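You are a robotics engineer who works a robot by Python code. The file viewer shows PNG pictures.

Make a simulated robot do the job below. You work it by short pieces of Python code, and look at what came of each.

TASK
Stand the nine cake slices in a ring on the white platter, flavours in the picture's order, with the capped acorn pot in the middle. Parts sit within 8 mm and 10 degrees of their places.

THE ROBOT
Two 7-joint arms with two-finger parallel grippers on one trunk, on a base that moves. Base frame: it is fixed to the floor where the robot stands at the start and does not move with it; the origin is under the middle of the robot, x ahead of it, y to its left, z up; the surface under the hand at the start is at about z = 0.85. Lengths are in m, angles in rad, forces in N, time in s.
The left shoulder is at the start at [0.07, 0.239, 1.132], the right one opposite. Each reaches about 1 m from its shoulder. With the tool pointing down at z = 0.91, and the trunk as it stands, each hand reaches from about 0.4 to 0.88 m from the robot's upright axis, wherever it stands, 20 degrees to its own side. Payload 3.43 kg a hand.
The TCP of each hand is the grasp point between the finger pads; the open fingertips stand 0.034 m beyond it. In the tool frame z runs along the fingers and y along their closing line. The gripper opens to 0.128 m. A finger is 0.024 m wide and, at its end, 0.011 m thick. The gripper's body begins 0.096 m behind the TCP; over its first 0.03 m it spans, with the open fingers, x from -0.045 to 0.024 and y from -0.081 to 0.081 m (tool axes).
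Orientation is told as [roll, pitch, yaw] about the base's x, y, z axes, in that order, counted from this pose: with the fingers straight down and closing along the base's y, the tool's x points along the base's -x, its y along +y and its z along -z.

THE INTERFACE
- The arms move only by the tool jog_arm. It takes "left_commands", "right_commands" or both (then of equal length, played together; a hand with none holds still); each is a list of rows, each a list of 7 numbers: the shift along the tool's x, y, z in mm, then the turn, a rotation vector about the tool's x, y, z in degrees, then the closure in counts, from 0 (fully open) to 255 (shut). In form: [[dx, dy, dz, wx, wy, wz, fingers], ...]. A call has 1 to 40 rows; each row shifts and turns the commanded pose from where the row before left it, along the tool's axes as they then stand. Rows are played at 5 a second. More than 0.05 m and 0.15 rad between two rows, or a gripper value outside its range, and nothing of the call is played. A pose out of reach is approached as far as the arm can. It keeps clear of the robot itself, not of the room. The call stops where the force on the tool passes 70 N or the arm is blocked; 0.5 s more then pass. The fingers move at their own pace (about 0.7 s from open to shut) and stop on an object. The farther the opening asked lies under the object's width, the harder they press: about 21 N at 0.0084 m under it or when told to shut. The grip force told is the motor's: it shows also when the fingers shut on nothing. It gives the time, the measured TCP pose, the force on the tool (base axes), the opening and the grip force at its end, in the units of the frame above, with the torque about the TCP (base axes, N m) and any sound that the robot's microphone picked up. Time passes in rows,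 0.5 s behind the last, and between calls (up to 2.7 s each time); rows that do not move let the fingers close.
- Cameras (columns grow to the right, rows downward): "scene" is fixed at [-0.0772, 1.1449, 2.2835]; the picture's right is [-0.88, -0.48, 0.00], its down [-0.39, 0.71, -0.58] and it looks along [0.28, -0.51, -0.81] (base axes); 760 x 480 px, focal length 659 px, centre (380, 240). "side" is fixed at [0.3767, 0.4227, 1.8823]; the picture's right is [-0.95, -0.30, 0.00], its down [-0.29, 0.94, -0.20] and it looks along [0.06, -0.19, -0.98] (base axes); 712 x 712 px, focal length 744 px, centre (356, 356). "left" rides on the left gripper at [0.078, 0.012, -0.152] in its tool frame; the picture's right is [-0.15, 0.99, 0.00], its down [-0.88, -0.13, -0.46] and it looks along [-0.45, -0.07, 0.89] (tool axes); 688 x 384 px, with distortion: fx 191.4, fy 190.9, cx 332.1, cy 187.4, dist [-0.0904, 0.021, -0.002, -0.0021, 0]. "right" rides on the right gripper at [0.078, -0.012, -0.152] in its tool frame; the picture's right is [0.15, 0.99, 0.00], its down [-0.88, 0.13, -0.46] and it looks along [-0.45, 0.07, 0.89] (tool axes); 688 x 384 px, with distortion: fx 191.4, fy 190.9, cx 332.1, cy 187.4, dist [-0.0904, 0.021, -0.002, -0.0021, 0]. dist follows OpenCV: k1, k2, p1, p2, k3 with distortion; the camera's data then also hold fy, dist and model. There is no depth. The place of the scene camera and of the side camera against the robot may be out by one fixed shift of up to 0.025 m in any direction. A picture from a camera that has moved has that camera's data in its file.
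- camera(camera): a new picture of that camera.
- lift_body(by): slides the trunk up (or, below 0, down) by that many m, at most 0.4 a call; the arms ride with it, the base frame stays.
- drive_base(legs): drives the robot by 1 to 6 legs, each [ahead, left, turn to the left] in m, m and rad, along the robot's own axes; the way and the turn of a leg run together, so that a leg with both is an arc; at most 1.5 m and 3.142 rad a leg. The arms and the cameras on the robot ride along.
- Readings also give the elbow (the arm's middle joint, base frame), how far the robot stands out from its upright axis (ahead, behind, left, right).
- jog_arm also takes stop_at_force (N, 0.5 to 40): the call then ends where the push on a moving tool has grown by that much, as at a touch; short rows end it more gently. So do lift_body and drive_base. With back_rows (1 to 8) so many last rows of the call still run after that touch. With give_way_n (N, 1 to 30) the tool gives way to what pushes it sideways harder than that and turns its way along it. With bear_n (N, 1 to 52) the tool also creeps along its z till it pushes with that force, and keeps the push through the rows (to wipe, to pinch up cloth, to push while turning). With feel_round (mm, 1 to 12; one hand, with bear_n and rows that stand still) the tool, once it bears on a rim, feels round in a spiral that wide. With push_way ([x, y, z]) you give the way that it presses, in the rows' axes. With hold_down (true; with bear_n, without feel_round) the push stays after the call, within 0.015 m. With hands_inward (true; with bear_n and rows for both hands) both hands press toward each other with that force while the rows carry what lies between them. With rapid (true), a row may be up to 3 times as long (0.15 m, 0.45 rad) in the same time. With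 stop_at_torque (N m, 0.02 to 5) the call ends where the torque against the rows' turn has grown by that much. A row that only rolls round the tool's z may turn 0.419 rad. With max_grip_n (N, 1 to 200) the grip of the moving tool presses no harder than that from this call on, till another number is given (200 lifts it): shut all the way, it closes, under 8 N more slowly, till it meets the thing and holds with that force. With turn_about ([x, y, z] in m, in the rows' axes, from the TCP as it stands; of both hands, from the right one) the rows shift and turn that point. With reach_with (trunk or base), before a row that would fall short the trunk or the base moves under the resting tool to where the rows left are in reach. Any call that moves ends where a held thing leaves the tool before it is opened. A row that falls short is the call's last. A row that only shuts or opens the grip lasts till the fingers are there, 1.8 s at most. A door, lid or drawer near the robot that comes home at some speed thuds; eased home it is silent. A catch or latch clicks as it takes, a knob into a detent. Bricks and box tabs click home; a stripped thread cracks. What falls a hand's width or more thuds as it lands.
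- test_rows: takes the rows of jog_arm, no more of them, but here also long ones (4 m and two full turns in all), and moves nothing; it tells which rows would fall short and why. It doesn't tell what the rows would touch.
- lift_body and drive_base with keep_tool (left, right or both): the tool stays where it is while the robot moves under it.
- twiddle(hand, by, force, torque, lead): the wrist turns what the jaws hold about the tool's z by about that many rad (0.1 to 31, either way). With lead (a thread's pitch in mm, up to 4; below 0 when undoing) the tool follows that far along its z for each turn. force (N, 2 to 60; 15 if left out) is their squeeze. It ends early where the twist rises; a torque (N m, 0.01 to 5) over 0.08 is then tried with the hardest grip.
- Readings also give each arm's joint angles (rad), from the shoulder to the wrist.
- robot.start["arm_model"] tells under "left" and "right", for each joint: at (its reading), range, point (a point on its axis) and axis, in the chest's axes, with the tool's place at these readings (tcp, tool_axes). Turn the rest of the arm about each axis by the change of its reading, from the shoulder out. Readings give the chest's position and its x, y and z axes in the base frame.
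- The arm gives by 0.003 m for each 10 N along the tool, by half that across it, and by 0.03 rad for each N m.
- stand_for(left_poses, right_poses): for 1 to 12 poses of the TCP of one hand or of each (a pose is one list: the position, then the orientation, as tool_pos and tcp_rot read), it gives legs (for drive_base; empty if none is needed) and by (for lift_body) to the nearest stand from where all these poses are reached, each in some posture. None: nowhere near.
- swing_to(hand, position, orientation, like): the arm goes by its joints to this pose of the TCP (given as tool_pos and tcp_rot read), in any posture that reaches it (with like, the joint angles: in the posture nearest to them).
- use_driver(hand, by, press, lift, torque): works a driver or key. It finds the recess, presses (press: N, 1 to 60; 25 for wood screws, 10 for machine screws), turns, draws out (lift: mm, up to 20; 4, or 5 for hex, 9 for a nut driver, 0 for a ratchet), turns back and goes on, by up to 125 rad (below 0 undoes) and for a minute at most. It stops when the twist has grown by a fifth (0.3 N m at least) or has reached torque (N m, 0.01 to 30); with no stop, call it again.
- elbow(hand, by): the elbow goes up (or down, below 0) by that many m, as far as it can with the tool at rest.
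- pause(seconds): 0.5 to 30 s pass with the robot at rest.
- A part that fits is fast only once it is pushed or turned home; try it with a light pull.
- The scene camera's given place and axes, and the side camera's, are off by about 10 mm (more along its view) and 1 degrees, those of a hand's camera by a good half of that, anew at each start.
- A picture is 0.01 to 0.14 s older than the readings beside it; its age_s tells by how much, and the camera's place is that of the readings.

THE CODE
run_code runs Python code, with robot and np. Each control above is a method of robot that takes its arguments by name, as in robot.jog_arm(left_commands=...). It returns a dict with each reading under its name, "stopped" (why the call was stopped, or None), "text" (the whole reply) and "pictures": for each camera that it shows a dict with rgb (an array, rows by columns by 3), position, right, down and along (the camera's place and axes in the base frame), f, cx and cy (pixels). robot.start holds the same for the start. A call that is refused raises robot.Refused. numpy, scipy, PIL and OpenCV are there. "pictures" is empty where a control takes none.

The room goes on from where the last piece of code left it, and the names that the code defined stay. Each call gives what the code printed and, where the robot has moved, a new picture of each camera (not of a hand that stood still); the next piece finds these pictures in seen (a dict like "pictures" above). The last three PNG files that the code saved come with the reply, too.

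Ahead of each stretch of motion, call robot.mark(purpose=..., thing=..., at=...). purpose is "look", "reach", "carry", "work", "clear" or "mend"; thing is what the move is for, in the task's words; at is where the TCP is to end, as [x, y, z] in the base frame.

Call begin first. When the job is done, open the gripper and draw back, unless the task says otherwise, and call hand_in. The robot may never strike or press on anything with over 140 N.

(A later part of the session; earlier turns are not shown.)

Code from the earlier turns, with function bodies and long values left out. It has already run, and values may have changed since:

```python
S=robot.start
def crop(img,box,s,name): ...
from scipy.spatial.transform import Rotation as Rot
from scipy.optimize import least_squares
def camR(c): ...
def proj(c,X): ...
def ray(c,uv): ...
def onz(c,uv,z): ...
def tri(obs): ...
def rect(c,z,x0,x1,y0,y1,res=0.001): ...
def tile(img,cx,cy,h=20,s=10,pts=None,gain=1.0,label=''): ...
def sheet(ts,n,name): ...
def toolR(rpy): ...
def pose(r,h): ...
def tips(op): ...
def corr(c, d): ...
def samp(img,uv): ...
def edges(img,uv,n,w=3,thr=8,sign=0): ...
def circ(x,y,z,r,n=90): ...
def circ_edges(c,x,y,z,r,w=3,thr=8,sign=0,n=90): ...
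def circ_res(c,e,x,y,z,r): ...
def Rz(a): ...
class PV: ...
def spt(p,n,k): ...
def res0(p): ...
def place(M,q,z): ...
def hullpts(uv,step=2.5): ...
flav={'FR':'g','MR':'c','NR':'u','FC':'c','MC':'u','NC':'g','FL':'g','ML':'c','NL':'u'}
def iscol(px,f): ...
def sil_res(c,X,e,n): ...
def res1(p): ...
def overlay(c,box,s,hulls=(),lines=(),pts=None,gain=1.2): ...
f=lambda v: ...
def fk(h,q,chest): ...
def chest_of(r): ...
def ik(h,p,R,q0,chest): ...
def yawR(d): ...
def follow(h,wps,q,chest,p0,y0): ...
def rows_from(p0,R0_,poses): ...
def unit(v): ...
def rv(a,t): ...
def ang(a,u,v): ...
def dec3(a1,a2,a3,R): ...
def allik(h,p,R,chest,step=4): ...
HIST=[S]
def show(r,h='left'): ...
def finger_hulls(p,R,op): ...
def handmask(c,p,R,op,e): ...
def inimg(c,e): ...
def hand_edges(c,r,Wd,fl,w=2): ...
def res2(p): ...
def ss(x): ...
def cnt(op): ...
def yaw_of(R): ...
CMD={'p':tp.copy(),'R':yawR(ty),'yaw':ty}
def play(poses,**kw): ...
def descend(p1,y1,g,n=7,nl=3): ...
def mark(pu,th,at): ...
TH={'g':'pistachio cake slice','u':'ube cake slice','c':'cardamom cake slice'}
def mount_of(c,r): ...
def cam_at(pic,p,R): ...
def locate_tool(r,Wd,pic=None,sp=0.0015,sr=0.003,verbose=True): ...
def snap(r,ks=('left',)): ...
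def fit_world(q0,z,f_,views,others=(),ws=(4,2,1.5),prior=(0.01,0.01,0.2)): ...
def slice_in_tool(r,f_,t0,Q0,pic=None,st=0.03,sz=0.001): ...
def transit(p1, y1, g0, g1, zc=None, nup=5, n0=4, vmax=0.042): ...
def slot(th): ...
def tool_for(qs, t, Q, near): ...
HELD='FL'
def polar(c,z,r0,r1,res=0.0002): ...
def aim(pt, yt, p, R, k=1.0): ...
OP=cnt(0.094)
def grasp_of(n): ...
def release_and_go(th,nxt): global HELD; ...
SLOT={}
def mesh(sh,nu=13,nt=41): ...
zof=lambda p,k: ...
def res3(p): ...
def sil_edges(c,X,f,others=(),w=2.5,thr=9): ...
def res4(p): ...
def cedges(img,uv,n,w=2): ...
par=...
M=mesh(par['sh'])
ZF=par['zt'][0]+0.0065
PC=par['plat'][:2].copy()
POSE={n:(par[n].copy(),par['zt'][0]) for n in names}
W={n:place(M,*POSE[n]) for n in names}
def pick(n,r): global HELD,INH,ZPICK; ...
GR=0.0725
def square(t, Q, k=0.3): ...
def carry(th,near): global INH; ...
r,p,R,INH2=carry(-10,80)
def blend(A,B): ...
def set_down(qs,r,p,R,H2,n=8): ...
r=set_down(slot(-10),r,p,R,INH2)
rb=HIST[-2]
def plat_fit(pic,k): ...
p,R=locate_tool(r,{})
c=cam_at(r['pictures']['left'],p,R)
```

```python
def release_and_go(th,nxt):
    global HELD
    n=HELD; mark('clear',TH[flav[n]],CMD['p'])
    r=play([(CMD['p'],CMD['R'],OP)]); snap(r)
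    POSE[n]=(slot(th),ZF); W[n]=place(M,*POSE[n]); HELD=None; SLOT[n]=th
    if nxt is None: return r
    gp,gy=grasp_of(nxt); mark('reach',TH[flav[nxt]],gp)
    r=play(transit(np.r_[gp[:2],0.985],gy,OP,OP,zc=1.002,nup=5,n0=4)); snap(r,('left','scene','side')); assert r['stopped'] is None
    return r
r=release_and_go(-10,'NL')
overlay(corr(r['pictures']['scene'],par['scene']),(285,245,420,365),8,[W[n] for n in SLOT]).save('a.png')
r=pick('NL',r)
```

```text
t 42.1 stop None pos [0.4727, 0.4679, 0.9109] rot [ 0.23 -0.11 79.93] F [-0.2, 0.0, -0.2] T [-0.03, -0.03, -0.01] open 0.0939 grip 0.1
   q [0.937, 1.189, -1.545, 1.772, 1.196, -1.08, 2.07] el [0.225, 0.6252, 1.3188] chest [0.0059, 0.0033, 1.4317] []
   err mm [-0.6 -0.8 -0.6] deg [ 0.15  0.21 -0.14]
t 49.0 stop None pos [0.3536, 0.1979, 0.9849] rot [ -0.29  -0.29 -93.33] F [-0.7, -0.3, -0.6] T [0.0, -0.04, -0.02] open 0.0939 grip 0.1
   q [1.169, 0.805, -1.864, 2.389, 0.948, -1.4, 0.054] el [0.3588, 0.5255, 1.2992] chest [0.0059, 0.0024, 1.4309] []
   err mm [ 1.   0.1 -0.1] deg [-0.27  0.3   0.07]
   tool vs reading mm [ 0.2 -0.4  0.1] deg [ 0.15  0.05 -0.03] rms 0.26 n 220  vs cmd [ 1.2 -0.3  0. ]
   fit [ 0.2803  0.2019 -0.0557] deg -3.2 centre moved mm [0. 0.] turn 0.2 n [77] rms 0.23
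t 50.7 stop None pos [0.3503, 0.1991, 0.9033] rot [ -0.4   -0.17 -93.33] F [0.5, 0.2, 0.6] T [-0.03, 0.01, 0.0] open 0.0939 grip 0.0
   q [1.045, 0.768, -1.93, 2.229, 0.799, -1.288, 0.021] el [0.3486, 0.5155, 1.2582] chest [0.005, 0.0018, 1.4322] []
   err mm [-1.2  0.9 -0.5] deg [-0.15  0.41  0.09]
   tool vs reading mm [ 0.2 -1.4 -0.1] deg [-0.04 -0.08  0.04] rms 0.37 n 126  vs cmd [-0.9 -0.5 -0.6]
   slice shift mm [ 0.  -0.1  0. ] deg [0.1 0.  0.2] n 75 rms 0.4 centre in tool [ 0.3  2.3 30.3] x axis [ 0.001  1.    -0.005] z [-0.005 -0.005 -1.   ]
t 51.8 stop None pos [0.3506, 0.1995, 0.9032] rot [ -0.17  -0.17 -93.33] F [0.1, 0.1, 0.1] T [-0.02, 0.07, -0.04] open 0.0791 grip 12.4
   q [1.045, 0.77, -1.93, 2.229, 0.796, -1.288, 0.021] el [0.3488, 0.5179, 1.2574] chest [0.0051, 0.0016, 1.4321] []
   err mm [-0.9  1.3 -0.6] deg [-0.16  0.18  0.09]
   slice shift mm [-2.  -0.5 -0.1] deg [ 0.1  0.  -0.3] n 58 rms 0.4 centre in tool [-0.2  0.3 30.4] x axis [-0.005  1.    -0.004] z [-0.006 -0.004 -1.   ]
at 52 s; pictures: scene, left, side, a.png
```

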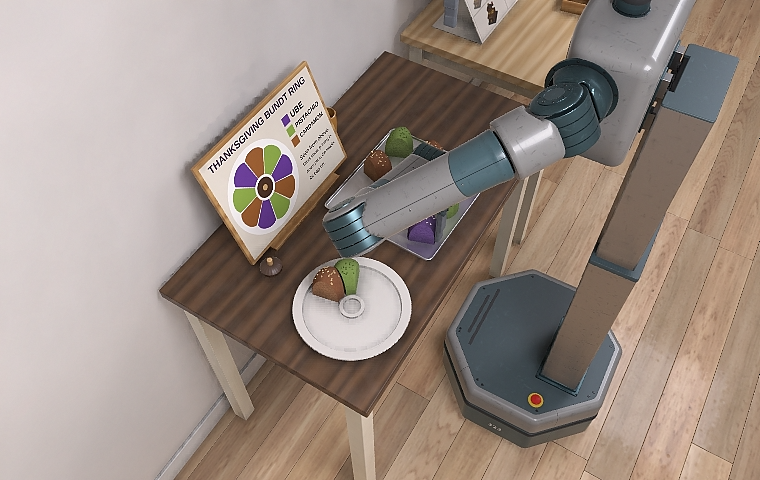

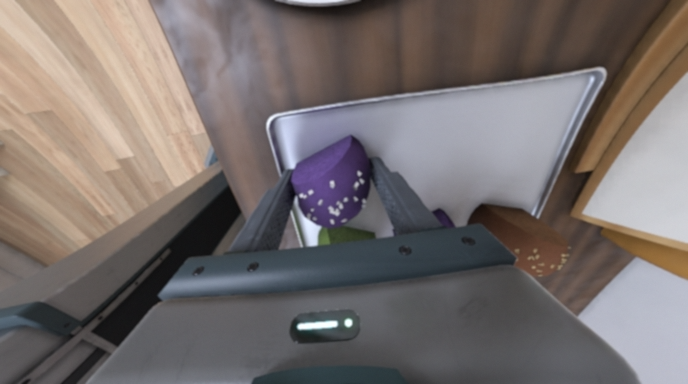

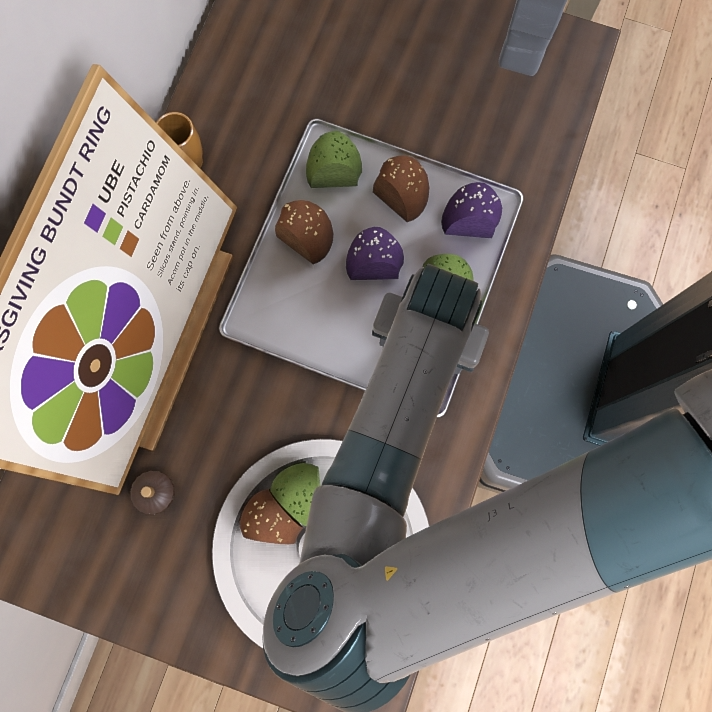

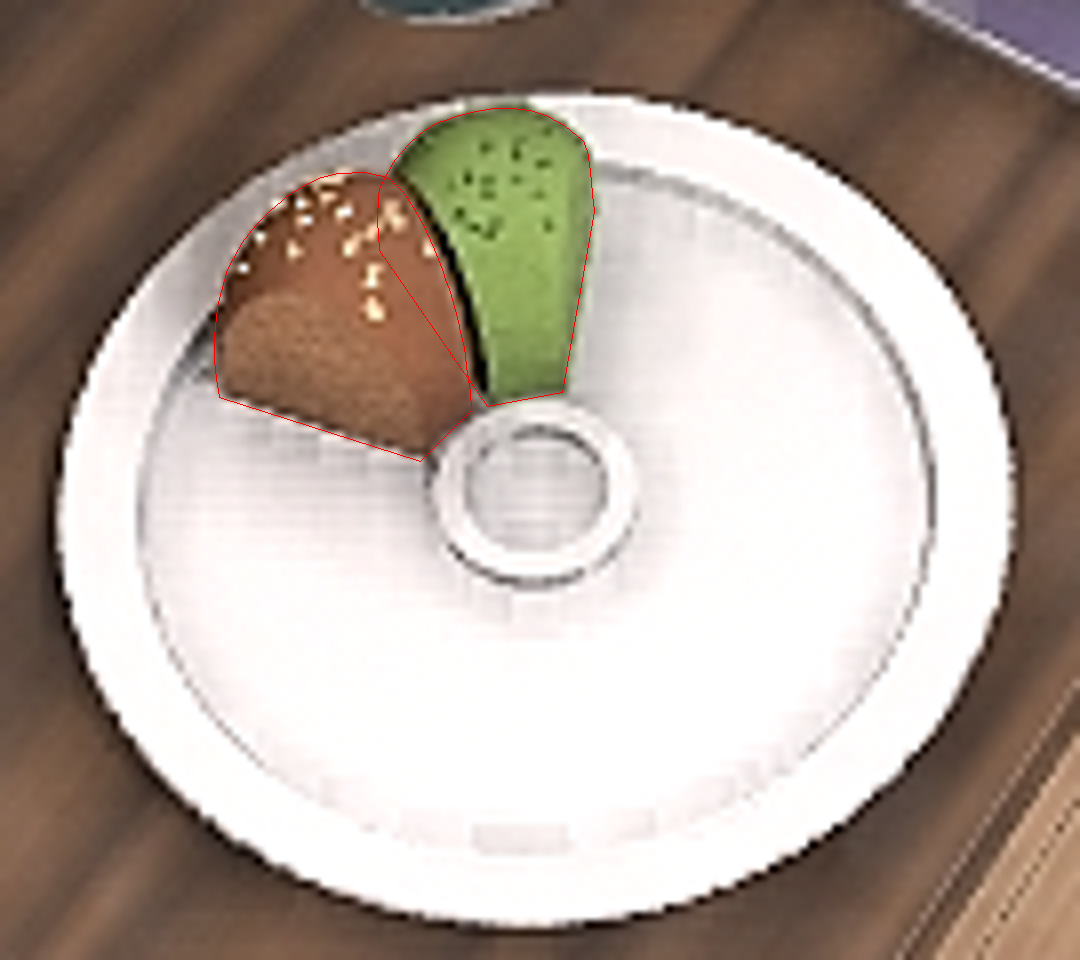

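```python
def aim(pt,yt,p,R,k=0.6):
    dy=(yaw_of(R)-CMD['yaw']+180)%360-180
    return pt-k*(p-CMD['p'])*[1,1,0], yt-dy*0.5
def ringpic(name='a.png'):
    c=corr(robot.camera(camera='side')['pictures']['side'],par['side'])
    overlay(c,(220,447,425,652),6,[place(M,slot(t),ZF) for t in SLOT.values()],gain=1.1).save(name)
ringpic()
r,p,R,INH2=carry(30,-60)
```

```text
rows 16
t 55.5 stop None pos [0.4629, 0.5222, 1.0046] rot [  0.11  -0.11 -60.16] F [0.0, 0.1, -0.6] T [0.02, 0.01, 0.01] open 0.079 grip 11.8
   q [1.283, 1.36, -1.765, 1.859, 1.36, -1.131, -0.496] el [0.1846, 0.6525, 1.3931] chest [0.0053, 0.0031, 1.4322] []
   err mm [-1.5  0.9 -0.4] deg [-0.04 -0.16 -0.24]
   tool vs reading mm [-0.1  0.7  0.4] deg [0.05 0.02 0.01] rms 0.36 n 77  vs cmd [-1.7  1.7 -0. ]
   slice shift mm [0.  0.1 0.5] deg [-0.2  0.4  0.1] n 57 rms 0.37 centre in tool [-0.1  0.3 29.9] x axis [-0.002  1.     0.003] z [-0.002  0.003 -1.   ]
FL -50   fit [ 0.3967  0.477  -0.8384] deg -48.0 centre moved mm [-2.5 -1.4] turn 2.0 n [10] rms 0.36
ML -10   fit [ 0.4025  0.4823 -0.1745] deg -10.0 centre moved mm [0. 0.] turn 0.0 n [0] rms 0.0
at 55 s; pictures: scene, left, side, a.png
```

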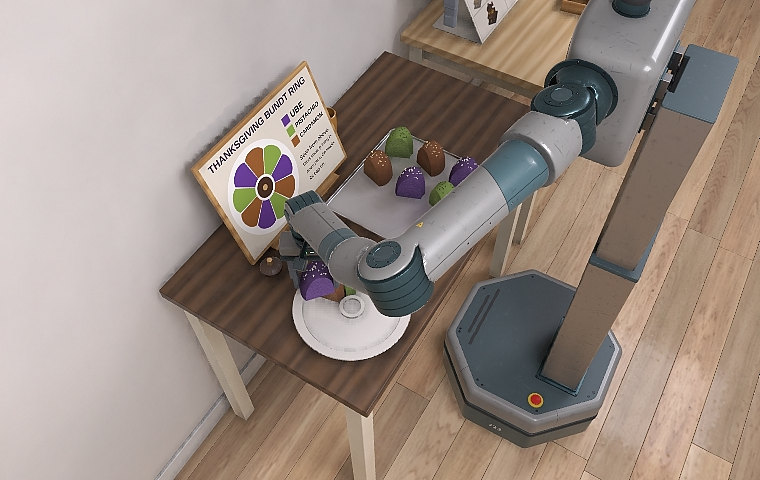

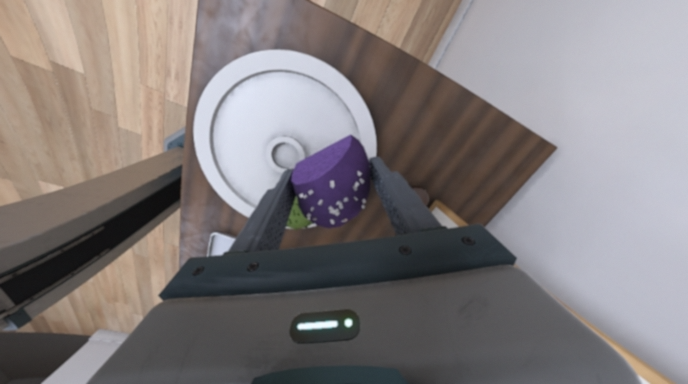

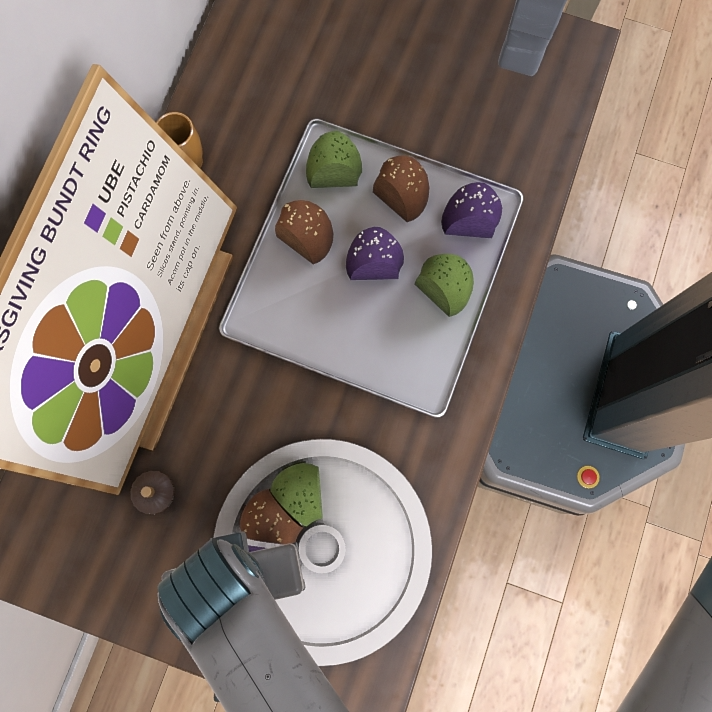

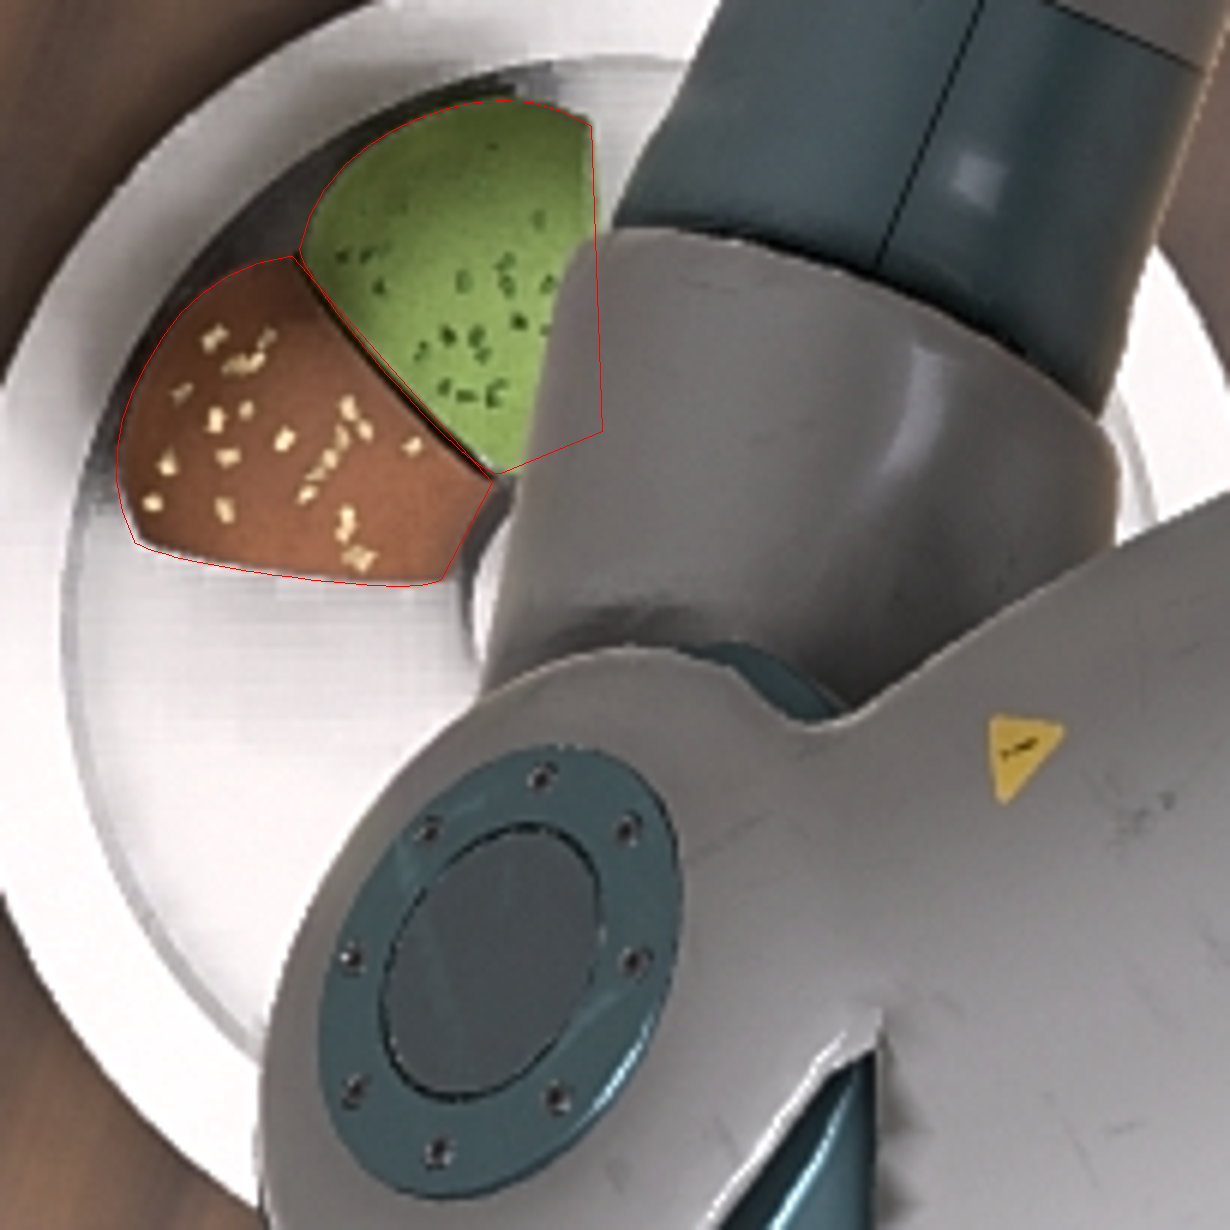

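```python
r=set_down(slot(30),r,p,R,INH2)
```

```text
t 57.3 stop None pos [0.4655, 0.5205, 0.9097] rot [ -0.11  -0.23 -59.76] F [-0.3, 0.5, -1.0] T [0.0, 0.05, -0.03] open 0.079 grip 12.3
   q [1.157, 1.241, -1.852, 1.7, 1.306, -0.927, -0.473] el [0.2247, 0.6354, 1.3571] chest [0.0057, 0.0036, 1.433] []
   err mm [0.  0.3 0.1] deg [-0.26 -0.02  0.01]
   tool vs reading mm [-0.4  0.2  0.1] deg [0.12 0.02 0.05] rms 0.34 n 70  vs cmd [-0.4  0.5  0.2]
   off target mm [ 0.6 -0.5  0.3]
   slice shift mm [0.1 0.6 1.1] deg [-0.1  0.6  0.2] n 58 rms 0.43 centre in tool [ 0.5  0.5 29.1] x axis [0.002 1.    0.011] z [-0.001  0.011 -1.   ]
at 57 s; pictures: scene, left, side
```

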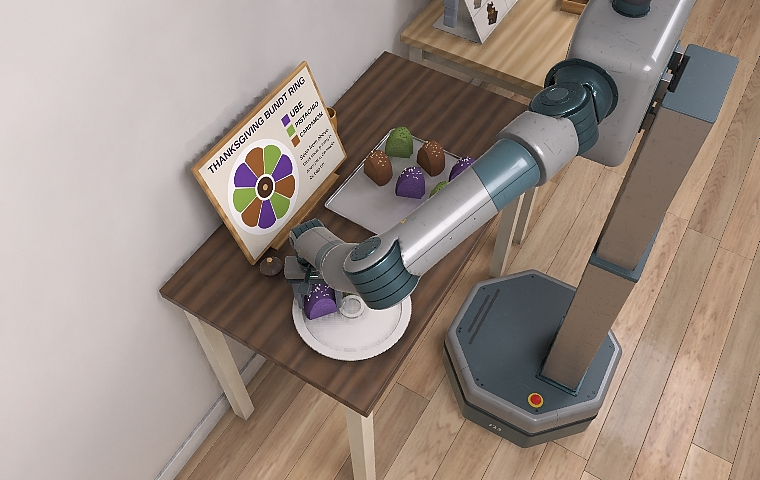

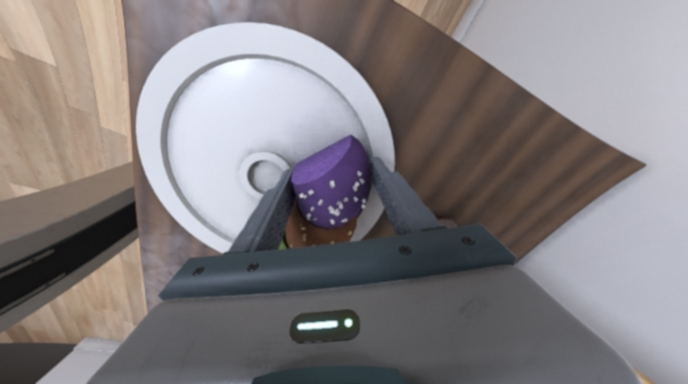

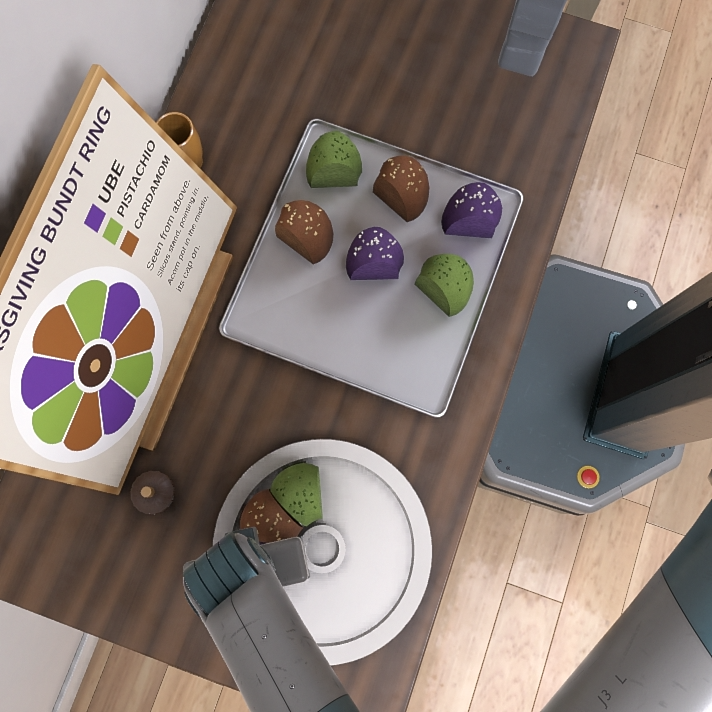

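```python
r=release_and_go(30,'FR')
r=pick('FR',r); ringpic()
```

```text
t 57.9 stop None pos [0.4649, 0.5222, 0.9092] rot [ -0.23  -0.23 -59.76] F [0.4, 0.5, -0.9] T [-0.01, -0.02, 0.0] open 0.0942 grip 0.1
   q [1.157, 1.239, -1.852, 1.695, 1.311, -0.925, -0.478] el [0.2213, 0.6348, 1.3552] chest [0.0055, 0.0035, 1.433] []
   err mm [-0.6  2.  -0.4] deg [-0.31  0.08  0.01]
t 63.4 stop None pos [0.5517, -0.0379, 0.985] rot [ -0.11   0.11 -88.98] F [0.3, 0.0, -0.3] T [0.02, 0.02, 0.06] open 0.0942 grip 0.1
   q [1.288, 0.176, -1.754, 1.574, 1.283, -1.347, -0.098] el [0.479, 0.2824, 1.3087] chest [0.0056, -0.0001, 1.432] []
   err mm [-1.4  0.3  0. ] deg [0.11 0.12 0.08]
   tool vs reading mm [ 0.6  0.9 -0.1] deg [-0.02 -0.08 -0.04] rms 0.45 n 382  vs cmd [-0.8  1.2 -0.1]
   fit [ 0.4806 -0.0386  0.0099] deg 0.6 centre moved mm [-0.   0.3] turn -0.4 n [84] rms 0.43
t 65.0 stop None pos [0.5518, -0.0385, 0.906] rot [ -0.11   0.11 -88.98] F [0.8, 0.7, 0.2] T [0.0, 0.02, -0.03] open 0.0942 grip 0.0
   q [1.185, 0.138, -1.813, 1.428, 1.211, -1.243, -0.155] el [0.4637, 0.2661, 1.2611] chest [0.0055, -0.0017, 1.4299] []
   err mm [-1.8  0.1  2.1] deg [0.11 0.12 0.1 ]
   tool vs reading mm [ 1.1  0.9 -1.3] deg [-0.06  0.04 -0.06] rms 0.5 n 263  vs cmd [-0.7  1.   0.8]
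   slice shift mm [-0.1  0.5  0.8] deg [ 0.1  0.1 -0.3] n 82 rms 0.35 centre in tool [-0.2  0.2 31.1] x axis [-0.005  1.    -0.001] z [-0.001 -0.001 -1.   ]
t 66.4 stop None pos [0.5518, -0.0384, 0.9059] rot [ -0.29   0.06 -88.92] F [-0.3, 0.7, -0.2] T [0.01, -0.01, -0.03] open 0.0786 grip 12.6
   q [1.183, 0.136, -1.812, 1.424, 1.215, -1.244, -0.159] el [0.4678, 0.2661, 1.264] chest [0.0053, -0.0016, 1.4299] []
   err mm [-1.8  0.2  2. ] deg [0.05 0.29 0.16]
   slice shift mm [-0.   0.1  0.2] deg [ 0.1 -0.   0.1] n 66 rms 0.4 centre in tool [-0.1  0.2 30.9] x axis [-0.003  1.    -0.002] z [-0.002 -0.002 -1.   ]
at 66 s; pictures: scene, left, side, a.png
```

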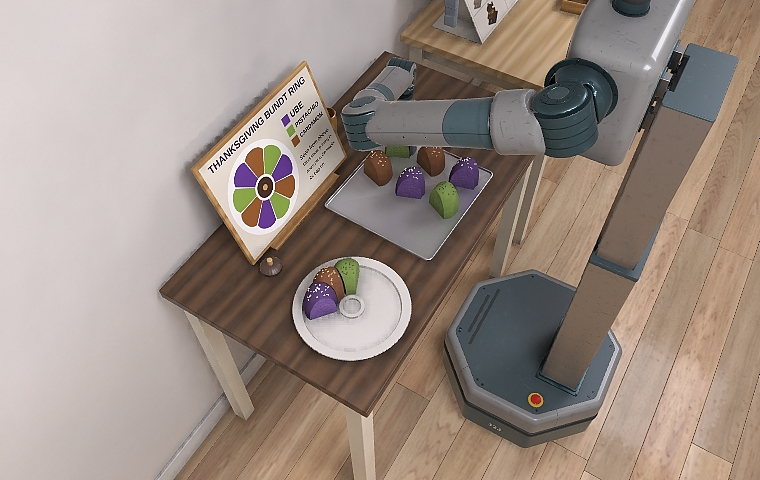

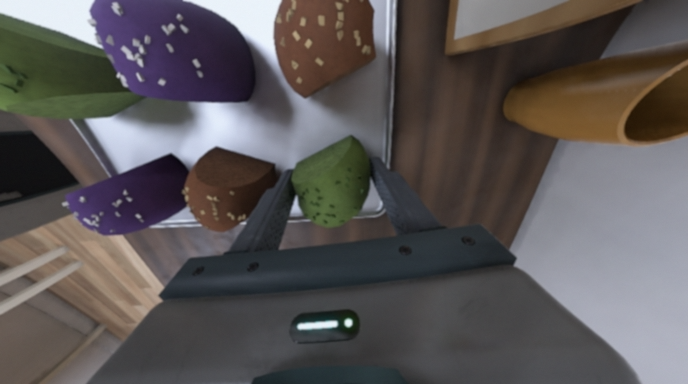

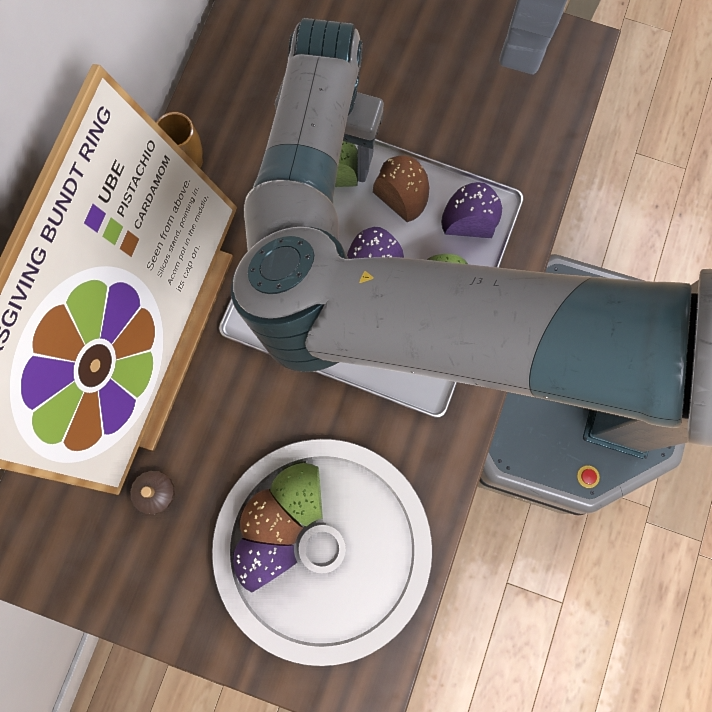

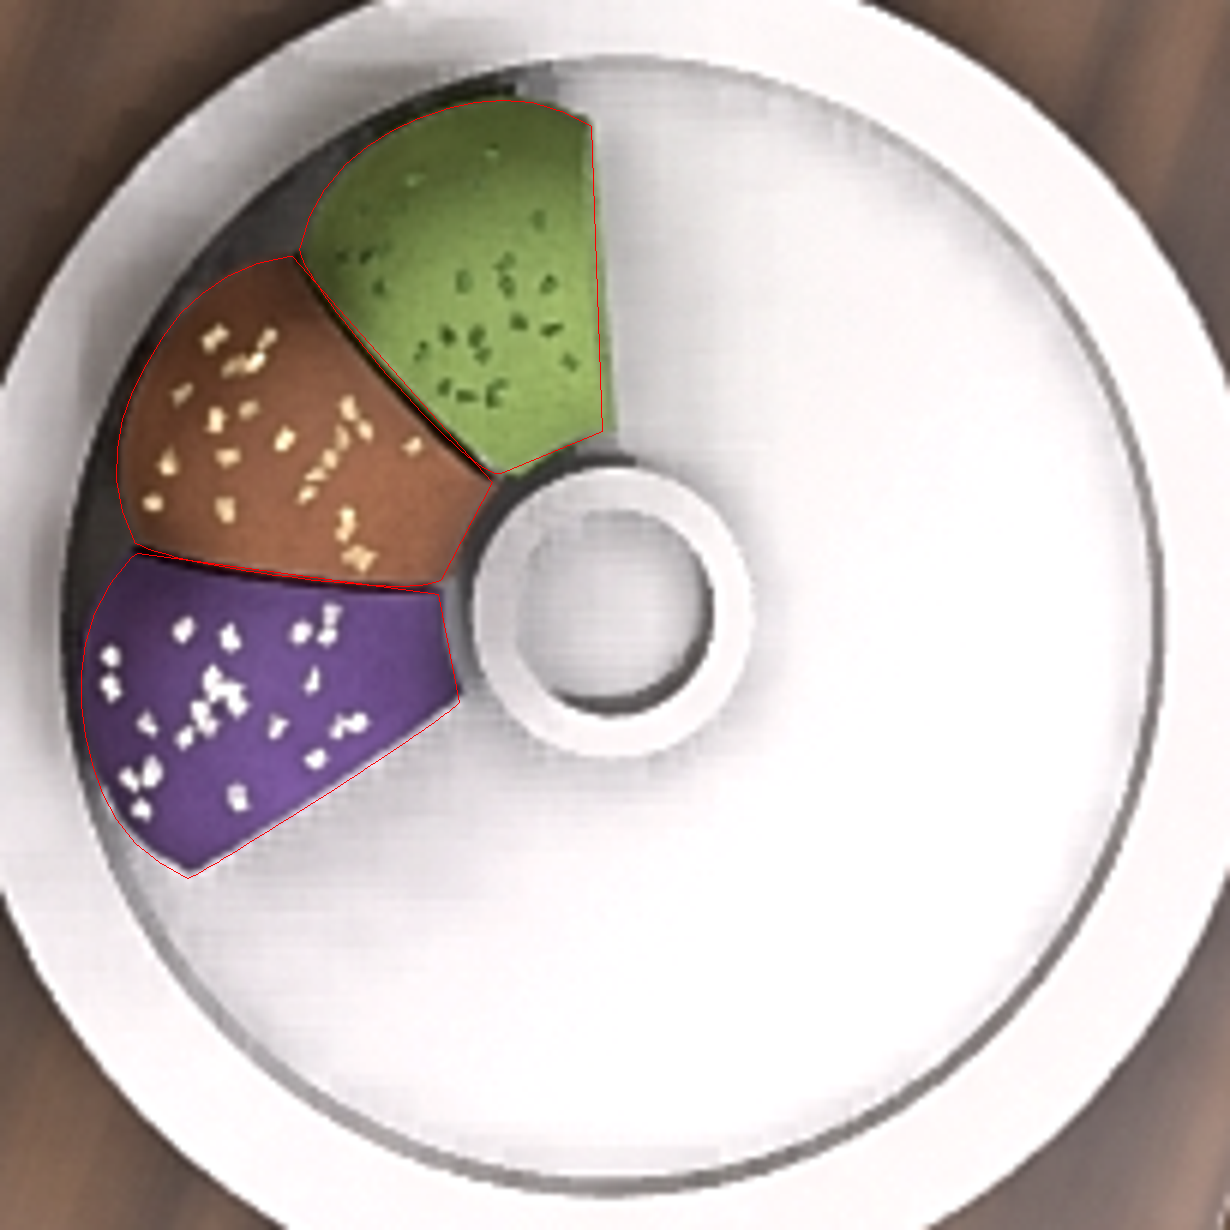

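```python
POTV=[HIST[-3],HIST[-2]]
def set_down(qs,r,p,R,H2,n=8):
    cen=np.array([GR,0,0.02])
    assert np.linalg.norm(INH[0]+INH[1]@cen-H2[0]-H2[1]@cen)<0.002 and np.abs(p-CMD['p']).max()<0.004,'check first'
    t,Q=square(*blend(INH,H2),k=0.6); pt,yt=tool_for(qs,t,Q,CMD['yaw']); pa,ya=aim(pt,yt,p,R)
    pa[2]=((ZPICK+0.0058)+(pt[2]-0.0005))/2-((p[2]+r['left_tool_pos'][2])/2-CMD['p'][2])*0.7
    mark('carry',TH[flav[HELD]],pa); r=play(descend(pa,ya,255,n=n,nl=2)); snap(r)
    p,R=locate_tool(r,W); print('   off target mm',np.round((p-pt)*1000,1))
    return r
r,p,R,INH2=carry(69.5,-20)
assert np.abs(plat_fit(r['pictures']['side'],'side')-PC).max()<0.001
r=set_down(slot(69.5),r,p,R,INH2)
```

```text
rows 24
t 72.6 stop None pos [0.427, 0.5553, 1.0044] rot [  0.11   0.   -20.63] F [-0.2, -0.4, -0.5] T [0.0, -0.02, 0.03] open 0.0786 grip 12.3
   q [1.196, 1.459, -1.7, 1.887, 1.353, -1.108, 0.122] el [0.1456, 0.6602, 1.3993] chest [0.0043, 0.0036, 1.4322] []
   err mm [ 1.8  0.8 -0.6] deg [ 0.11 -0.04 -0.19]
   tool vs reading mm [ 0.4 -0.2  1.2] deg [ 0.13  0.33 -0.14] rms 0.35 n 236  vs cmd [2.2 0.6 0.6]
   slice shift mm [-0.   0.3  0.6] deg [-0.3  0.1 -0.1] n 65 rms 0.42 centre in tool [ 0.2  0.2 30.2] x axis [-0.004  1.    -0.001] z [ 0.004 -0.001 -1.   ]
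FL -50   fit [ 0.3974  0.4772 -0.8125] deg -46.6 centre moved mm [-0.5  0.1] turn 3.4 n [26] rms 0.16
ML -10   fit [ 0.4023  0.4843 -0.1751] deg -10.0 centre moved mm [-0.2  1.9] turn -0.0 n [5] rms 0.46
NL 30   fit [0.402  0.485  0.5236] deg 30.0 centre moved mm [0. 0.] turn 0.0 n [0] rms 0.0
   platter side [-0.1 -0.1] 159
t 74.8 stop None pos [0.4235, 0.5543, 0.9101] rot [ -0.17  -0.06 -20.28] F [-1.0, -0.2, -0.1] T [0.03, 0.04, 0.03] open 0.0786 grip 12.2
   q [1.108, 1.344, -1.834, 1.74, 1.299, -0.888, 0.154] el [0.1799, 0.6493, 1.3674] chest [0.0037, 0.0036, 1.4308] []
   err mm [-0.6  0.2 -0.3] deg [-0.18  0.01 -0.08]
   tool vs reading mm [-0.5 -0.1  0.6] deg [-0.06  0.14 -0.03] rms 0.35 n 97  vs cmd [-1.1  0.1  0.3]
   off target mm [-2.4 -0.3  0.8]
at 75 s; pictures: scene, left, side
```

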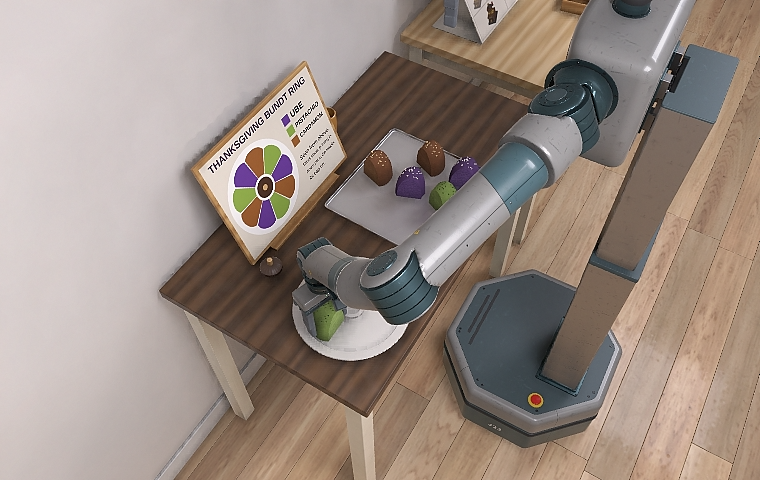

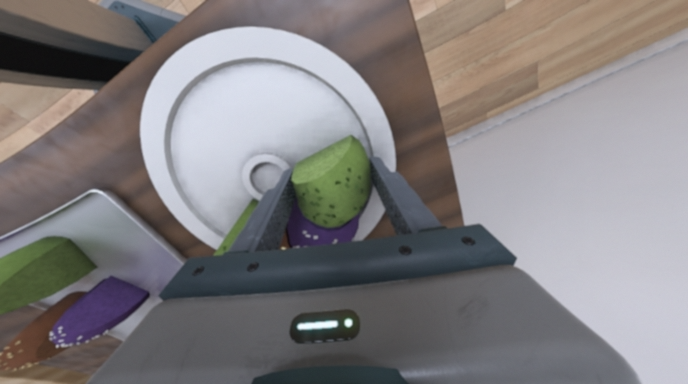

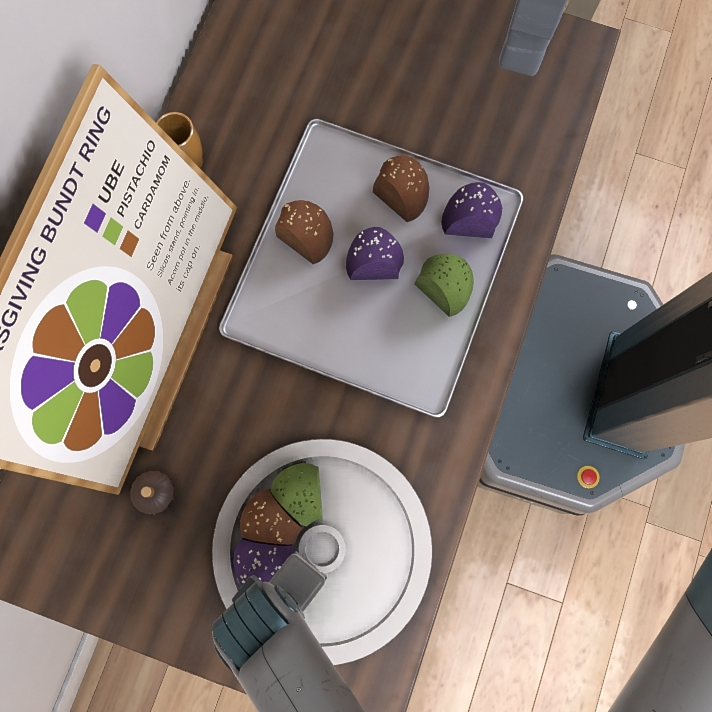

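```python
def ease(d,dy=0):
    p0=CMD['p'].copy(); y0=CMD['yaw']; mark('carry',TH[flav[HELD]],p0+d)
    r=play([(p0+np.array(d)*a,yawR(y0+dy*a),255) for a in (0.6,1)]); CMD['yaw']=y0+dy; snap(r); p,R=locate_tool(r,W); return r,p,R
r,p,R=ease([0.0023,0.0003,-0.0006]); pt,yt=tool_for(slot(69.5),*square(*blend(INH,INH2),k=0.6),CMD['yaw']); print((p-pt)*1000)
assert np.abs(p-pt).max()<0.002
r=release_and_go(69.5,'FC')
r=pick('FC',r); ringpic()
```

```text
t 75.6 stop None pos [0.4254, 0.5542, 0.9103] rot [ -0.17  -0.06 -20.17] F [0.4, 1.4, 2.6] T [-0.02, 0.02, 0.05] open 0.0786 grip 11.8
   q [1.108, 1.34, -1.833, 1.731, 1.304, -0.89, 0.15] el [0.1799, 0.6461, 1.3651] chest [0.0035, 0.0034, 1.4308] []
   err mm [-1.  -0.2  0.5] deg [-0.18  0.01  0.03]
   tool vs reading mm [0.4 0.6 0.4] deg [0.03 0.44 0.25] rms 0.45 n 88  vs cmd [-0.6  0.4  1. ]
[0.4153 0.3738 0.8463]
t 76.1 stop None pos [0.4269, 0.5541, 0.9092] rot [ -0.29  -0.06 -20.28] F [-0.4, -0.4, -0.2] T [0.02, -0.04, -0.01] open 0.094 grip 0.0
   q [1.107, 1.337, -1.833, 1.728, 1.307, -0.888, 0.148] el [0.1835, 0.65, 1.3658] chest [0.0042, 0.0038, 1.4307] []
   err mm [ 0.5 -0.3 -0.6] deg [-0.29  0.05 -0.08]
t 80.6 stop None pos [0.5615, 0.0744, 0.9845] rot [ -0.17  -0.29 -90.99] F [-0.4, 0.2, -0.2] T [-0.02, -0.03, 0.0] open 0.094 grip 0.0
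   q [1.304, 0.415, -1.766, 1.712, 1.278, -1.309, -0.229] el [0.4589, 0.3837, 1.3177] chest [0.0054, 0.0019, 1.4303] []
   err mm [ 0.5  1.1 -0.5] deg [-0.28  0.18 -0.12]
   tool vs reading mm [-0.1 -1.2 -0. ] deg [ 0.11 -0.07  0.  ] rms 0.35 n 268  vs cmd [ 0.3 -0.1 -0.5]
   fit [0.6334 0.0725 3.1281] deg 179.2 centre moved mm [-0.1  0.1] turn 0.1 n [71] rms 0.22
t 82.4 stop None pos [0.5595, 0.0749, 0.9016] rot [  0.11  -0.11 -90.99] F [-0.1, -0.1, 0.5] T [0.02, -0.04, 0.01] open 0.094 grip 0.1
   q [1.197, 0.375, -1.824, 1.58, 1.189, -1.201, -0.264] el [0.4502, 0.3666, 1.2736] chest [0.0055, 0.0015, 1.4304] []
   err mm [-1.3  1.4 -2.6] deg [-0.12 -0.11 -0.18]
   tool vs reading mm [ 0.6 -0.7  1.2] deg [0.05 0.02 0.04] rms 0.45 n 220  vs cmd [-0.7  0.7 -1.4]
   slice shift mm [ 0.1 -0.1  0. ] deg [0.1 0.1 0.2] n 77 rms 0.37 centre in tool [-0.7  0.8 29.9] x axis [-0.005 -1.     0.001] z [ 0.    -0.001 -1.   ]
t 83.5 stop None pos [0.5598, 0.075, 0.9016] rot [  0.    -0.11 -90.99] F [-0.7, 0.6, 0.1] T [-0.01, -0.06, -0.02] open 0.0789 grip 12.0
   q [1.196, 0.375, -1.822, 1.576, 1.192, -1.201, -0.267] el [0.4502, 0.3666, 1.2736] chest [0.0054, 0.0016, 1.4305] []
   err mm [-1.   1.5 -2.6] deg [-0.11  0.   -0.18]
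   slice shift mm [ 0.8  0.2 -0.1] deg [-0.   0.  -0.2] n 55 rms 0.31 centre in tool [-0.9  0.  30. ] x axis [-0.002 -1.     0.001] z [-0.    -0.001 -1.   ]
at 84 s; pictures: scene, left, side, a.png
```

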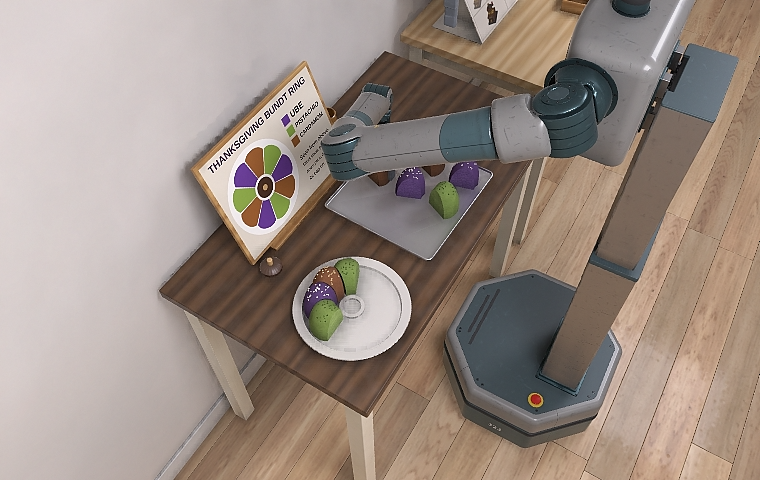

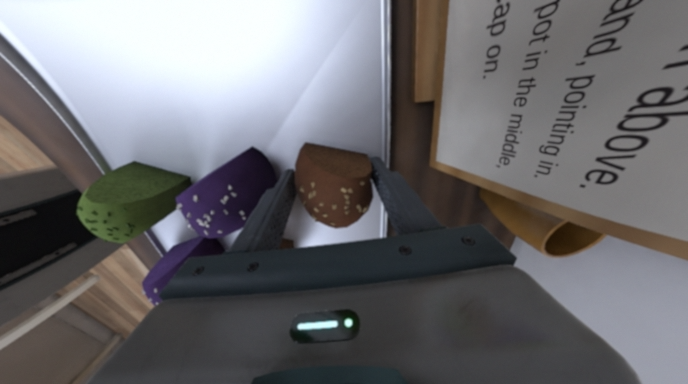

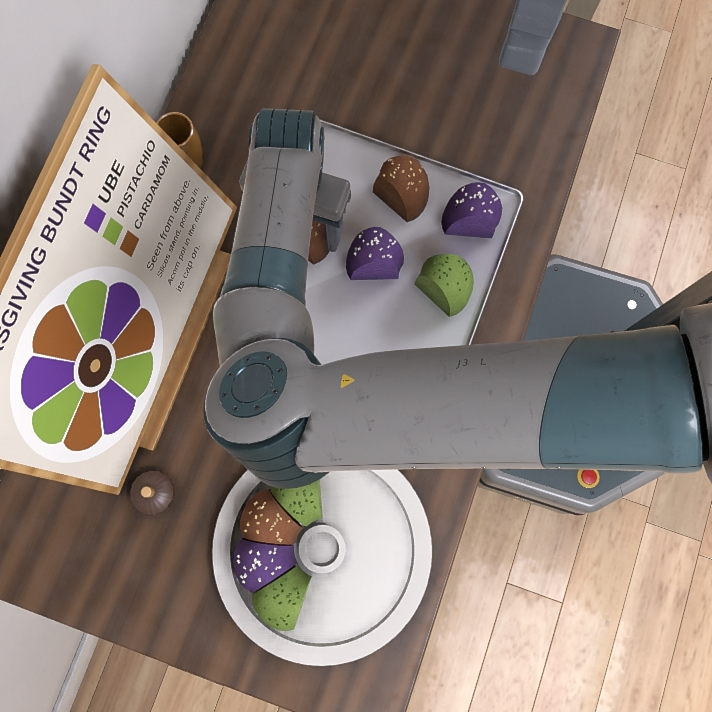

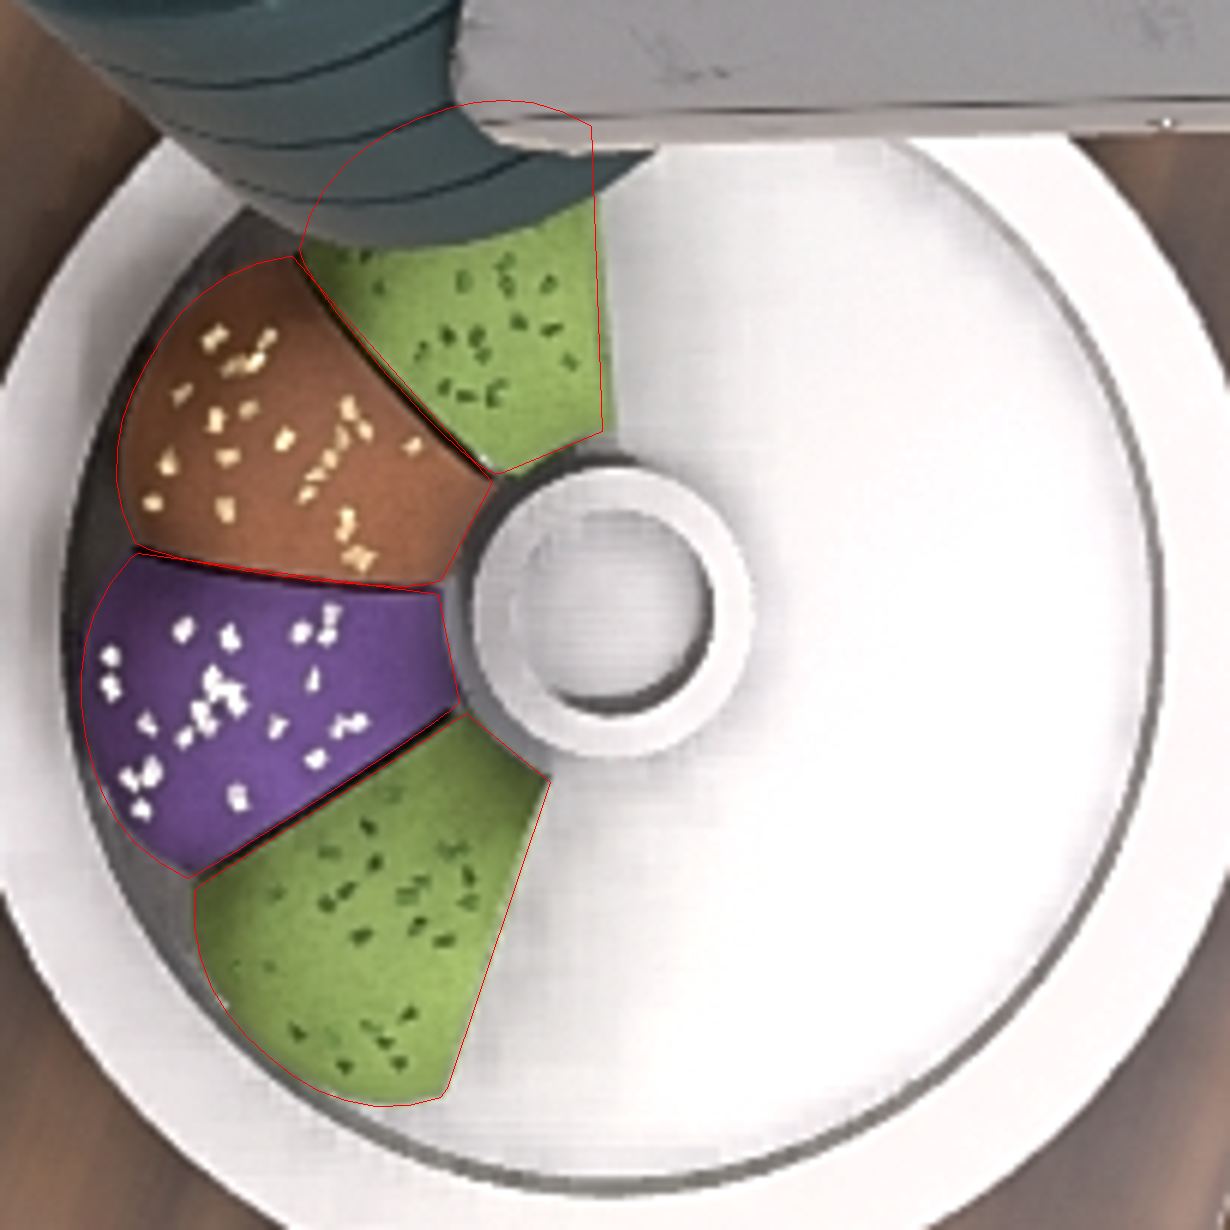

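```python
def aim(pt,yt,p,R,k=0.2):
    dy=(yaw_of(R)-CMD['yaw']+180)%360-180
    return pt-k*(p-CMD['p'])*[1,1,0]-(1-k)*np.array([-0.0007,0.0003,0]), yt-dy*0.5
r,p,R,INH2=carry(109.3,-160)
assert np.abs(plat_fit(r['pictures']['side'],'side')-PC).max()<0.001
r=set_down(slot(109.3),r,p,R,INH2)
```

```text
rows 21
t 88.3 stop None pos [0.3732, 0.5556, 1.0045] rot [   0.     -0.06 -160.54] F [0.7, -0.2, -1.3] T [0.01, -0.01, 0.0] open 0.0788 grip 11.6
   q [1.395, 1.559, -1.958, 2.002, 1.307, -1.065, -2.29] el [0.1045, 0.6676, 1.4128] chest [0.0047, 0.0023, 1.4329] []
   err mm [-0.9  0.  -0.5] deg [-0.02  0.05  0.19]
   tool vs reading mm [ 1.7  0.8 -0.1] deg [-0.11 -0.04 -0.1 ] rms 0.61 n 441  vs cmd [ 0.7  0.8 -0.6]
   slice shift mm [ 0.   0.1 -0.3] deg [-0.3  0.2 -0.2] n 59 rms 0.39 centre in tool [-1.1 -0.  30.3] x axis [ 0.001 -1.     0.005] z [-0.005 -0.005 -1.   ]
FL -50   fit [ 0.3966  0.4778 -0.8118] deg -46.5 centre moved mm [-1.3  0.7] turn 3.5 n [56] rms 0.46
ML -10   fit [ 0.4029  0.4883 -0.2735] deg -15.7 centre moved mm [-1.2 -1. ] turn -5.7 n [55] rms 0.79
NL 30   fit [0.4041 0.4819 0.5659] deg 32.4 centre moved mm [ 0.5 -0.5] turn 2.4 n [57] rms 0.64
FR 69.5   fit [0.4004 0.4871 1.2092] deg 69.3 centre moved mm [0.7 0.2] turn -0.2 n [83] rms 0.36
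   platter side [-0.1 -0.1] 153
t 90.3 stop None pos [0.3748, 0.5533, 0.9092] rot [   0.     -0.06 -160.54] F [-0.9, 0.8, -1.9] T [0.01, 0.0, 0.04] open 0.0788 grip 12.4
   q [1.307, 1.407, -2.133, 1.845, 1.229, -0.805, -2.211] el [0.1603, 0.656, 1.3892] chest [0.0046, 0.0031, 1.4304] []
   err mm [ 0.2 -1.9  0.4] deg [-0.02  0.05  0.21]
   tool vs reading mm [-0.   1.5 -0.5] deg [-0.18 -0.04  0.64] rms 0.62 n 262  vs cmd [ 0.2 -0.4 -0.1]
   off target mm [ 0.6 -0.8 -0.8]
at 90 s; pictures: scene, left, side
```

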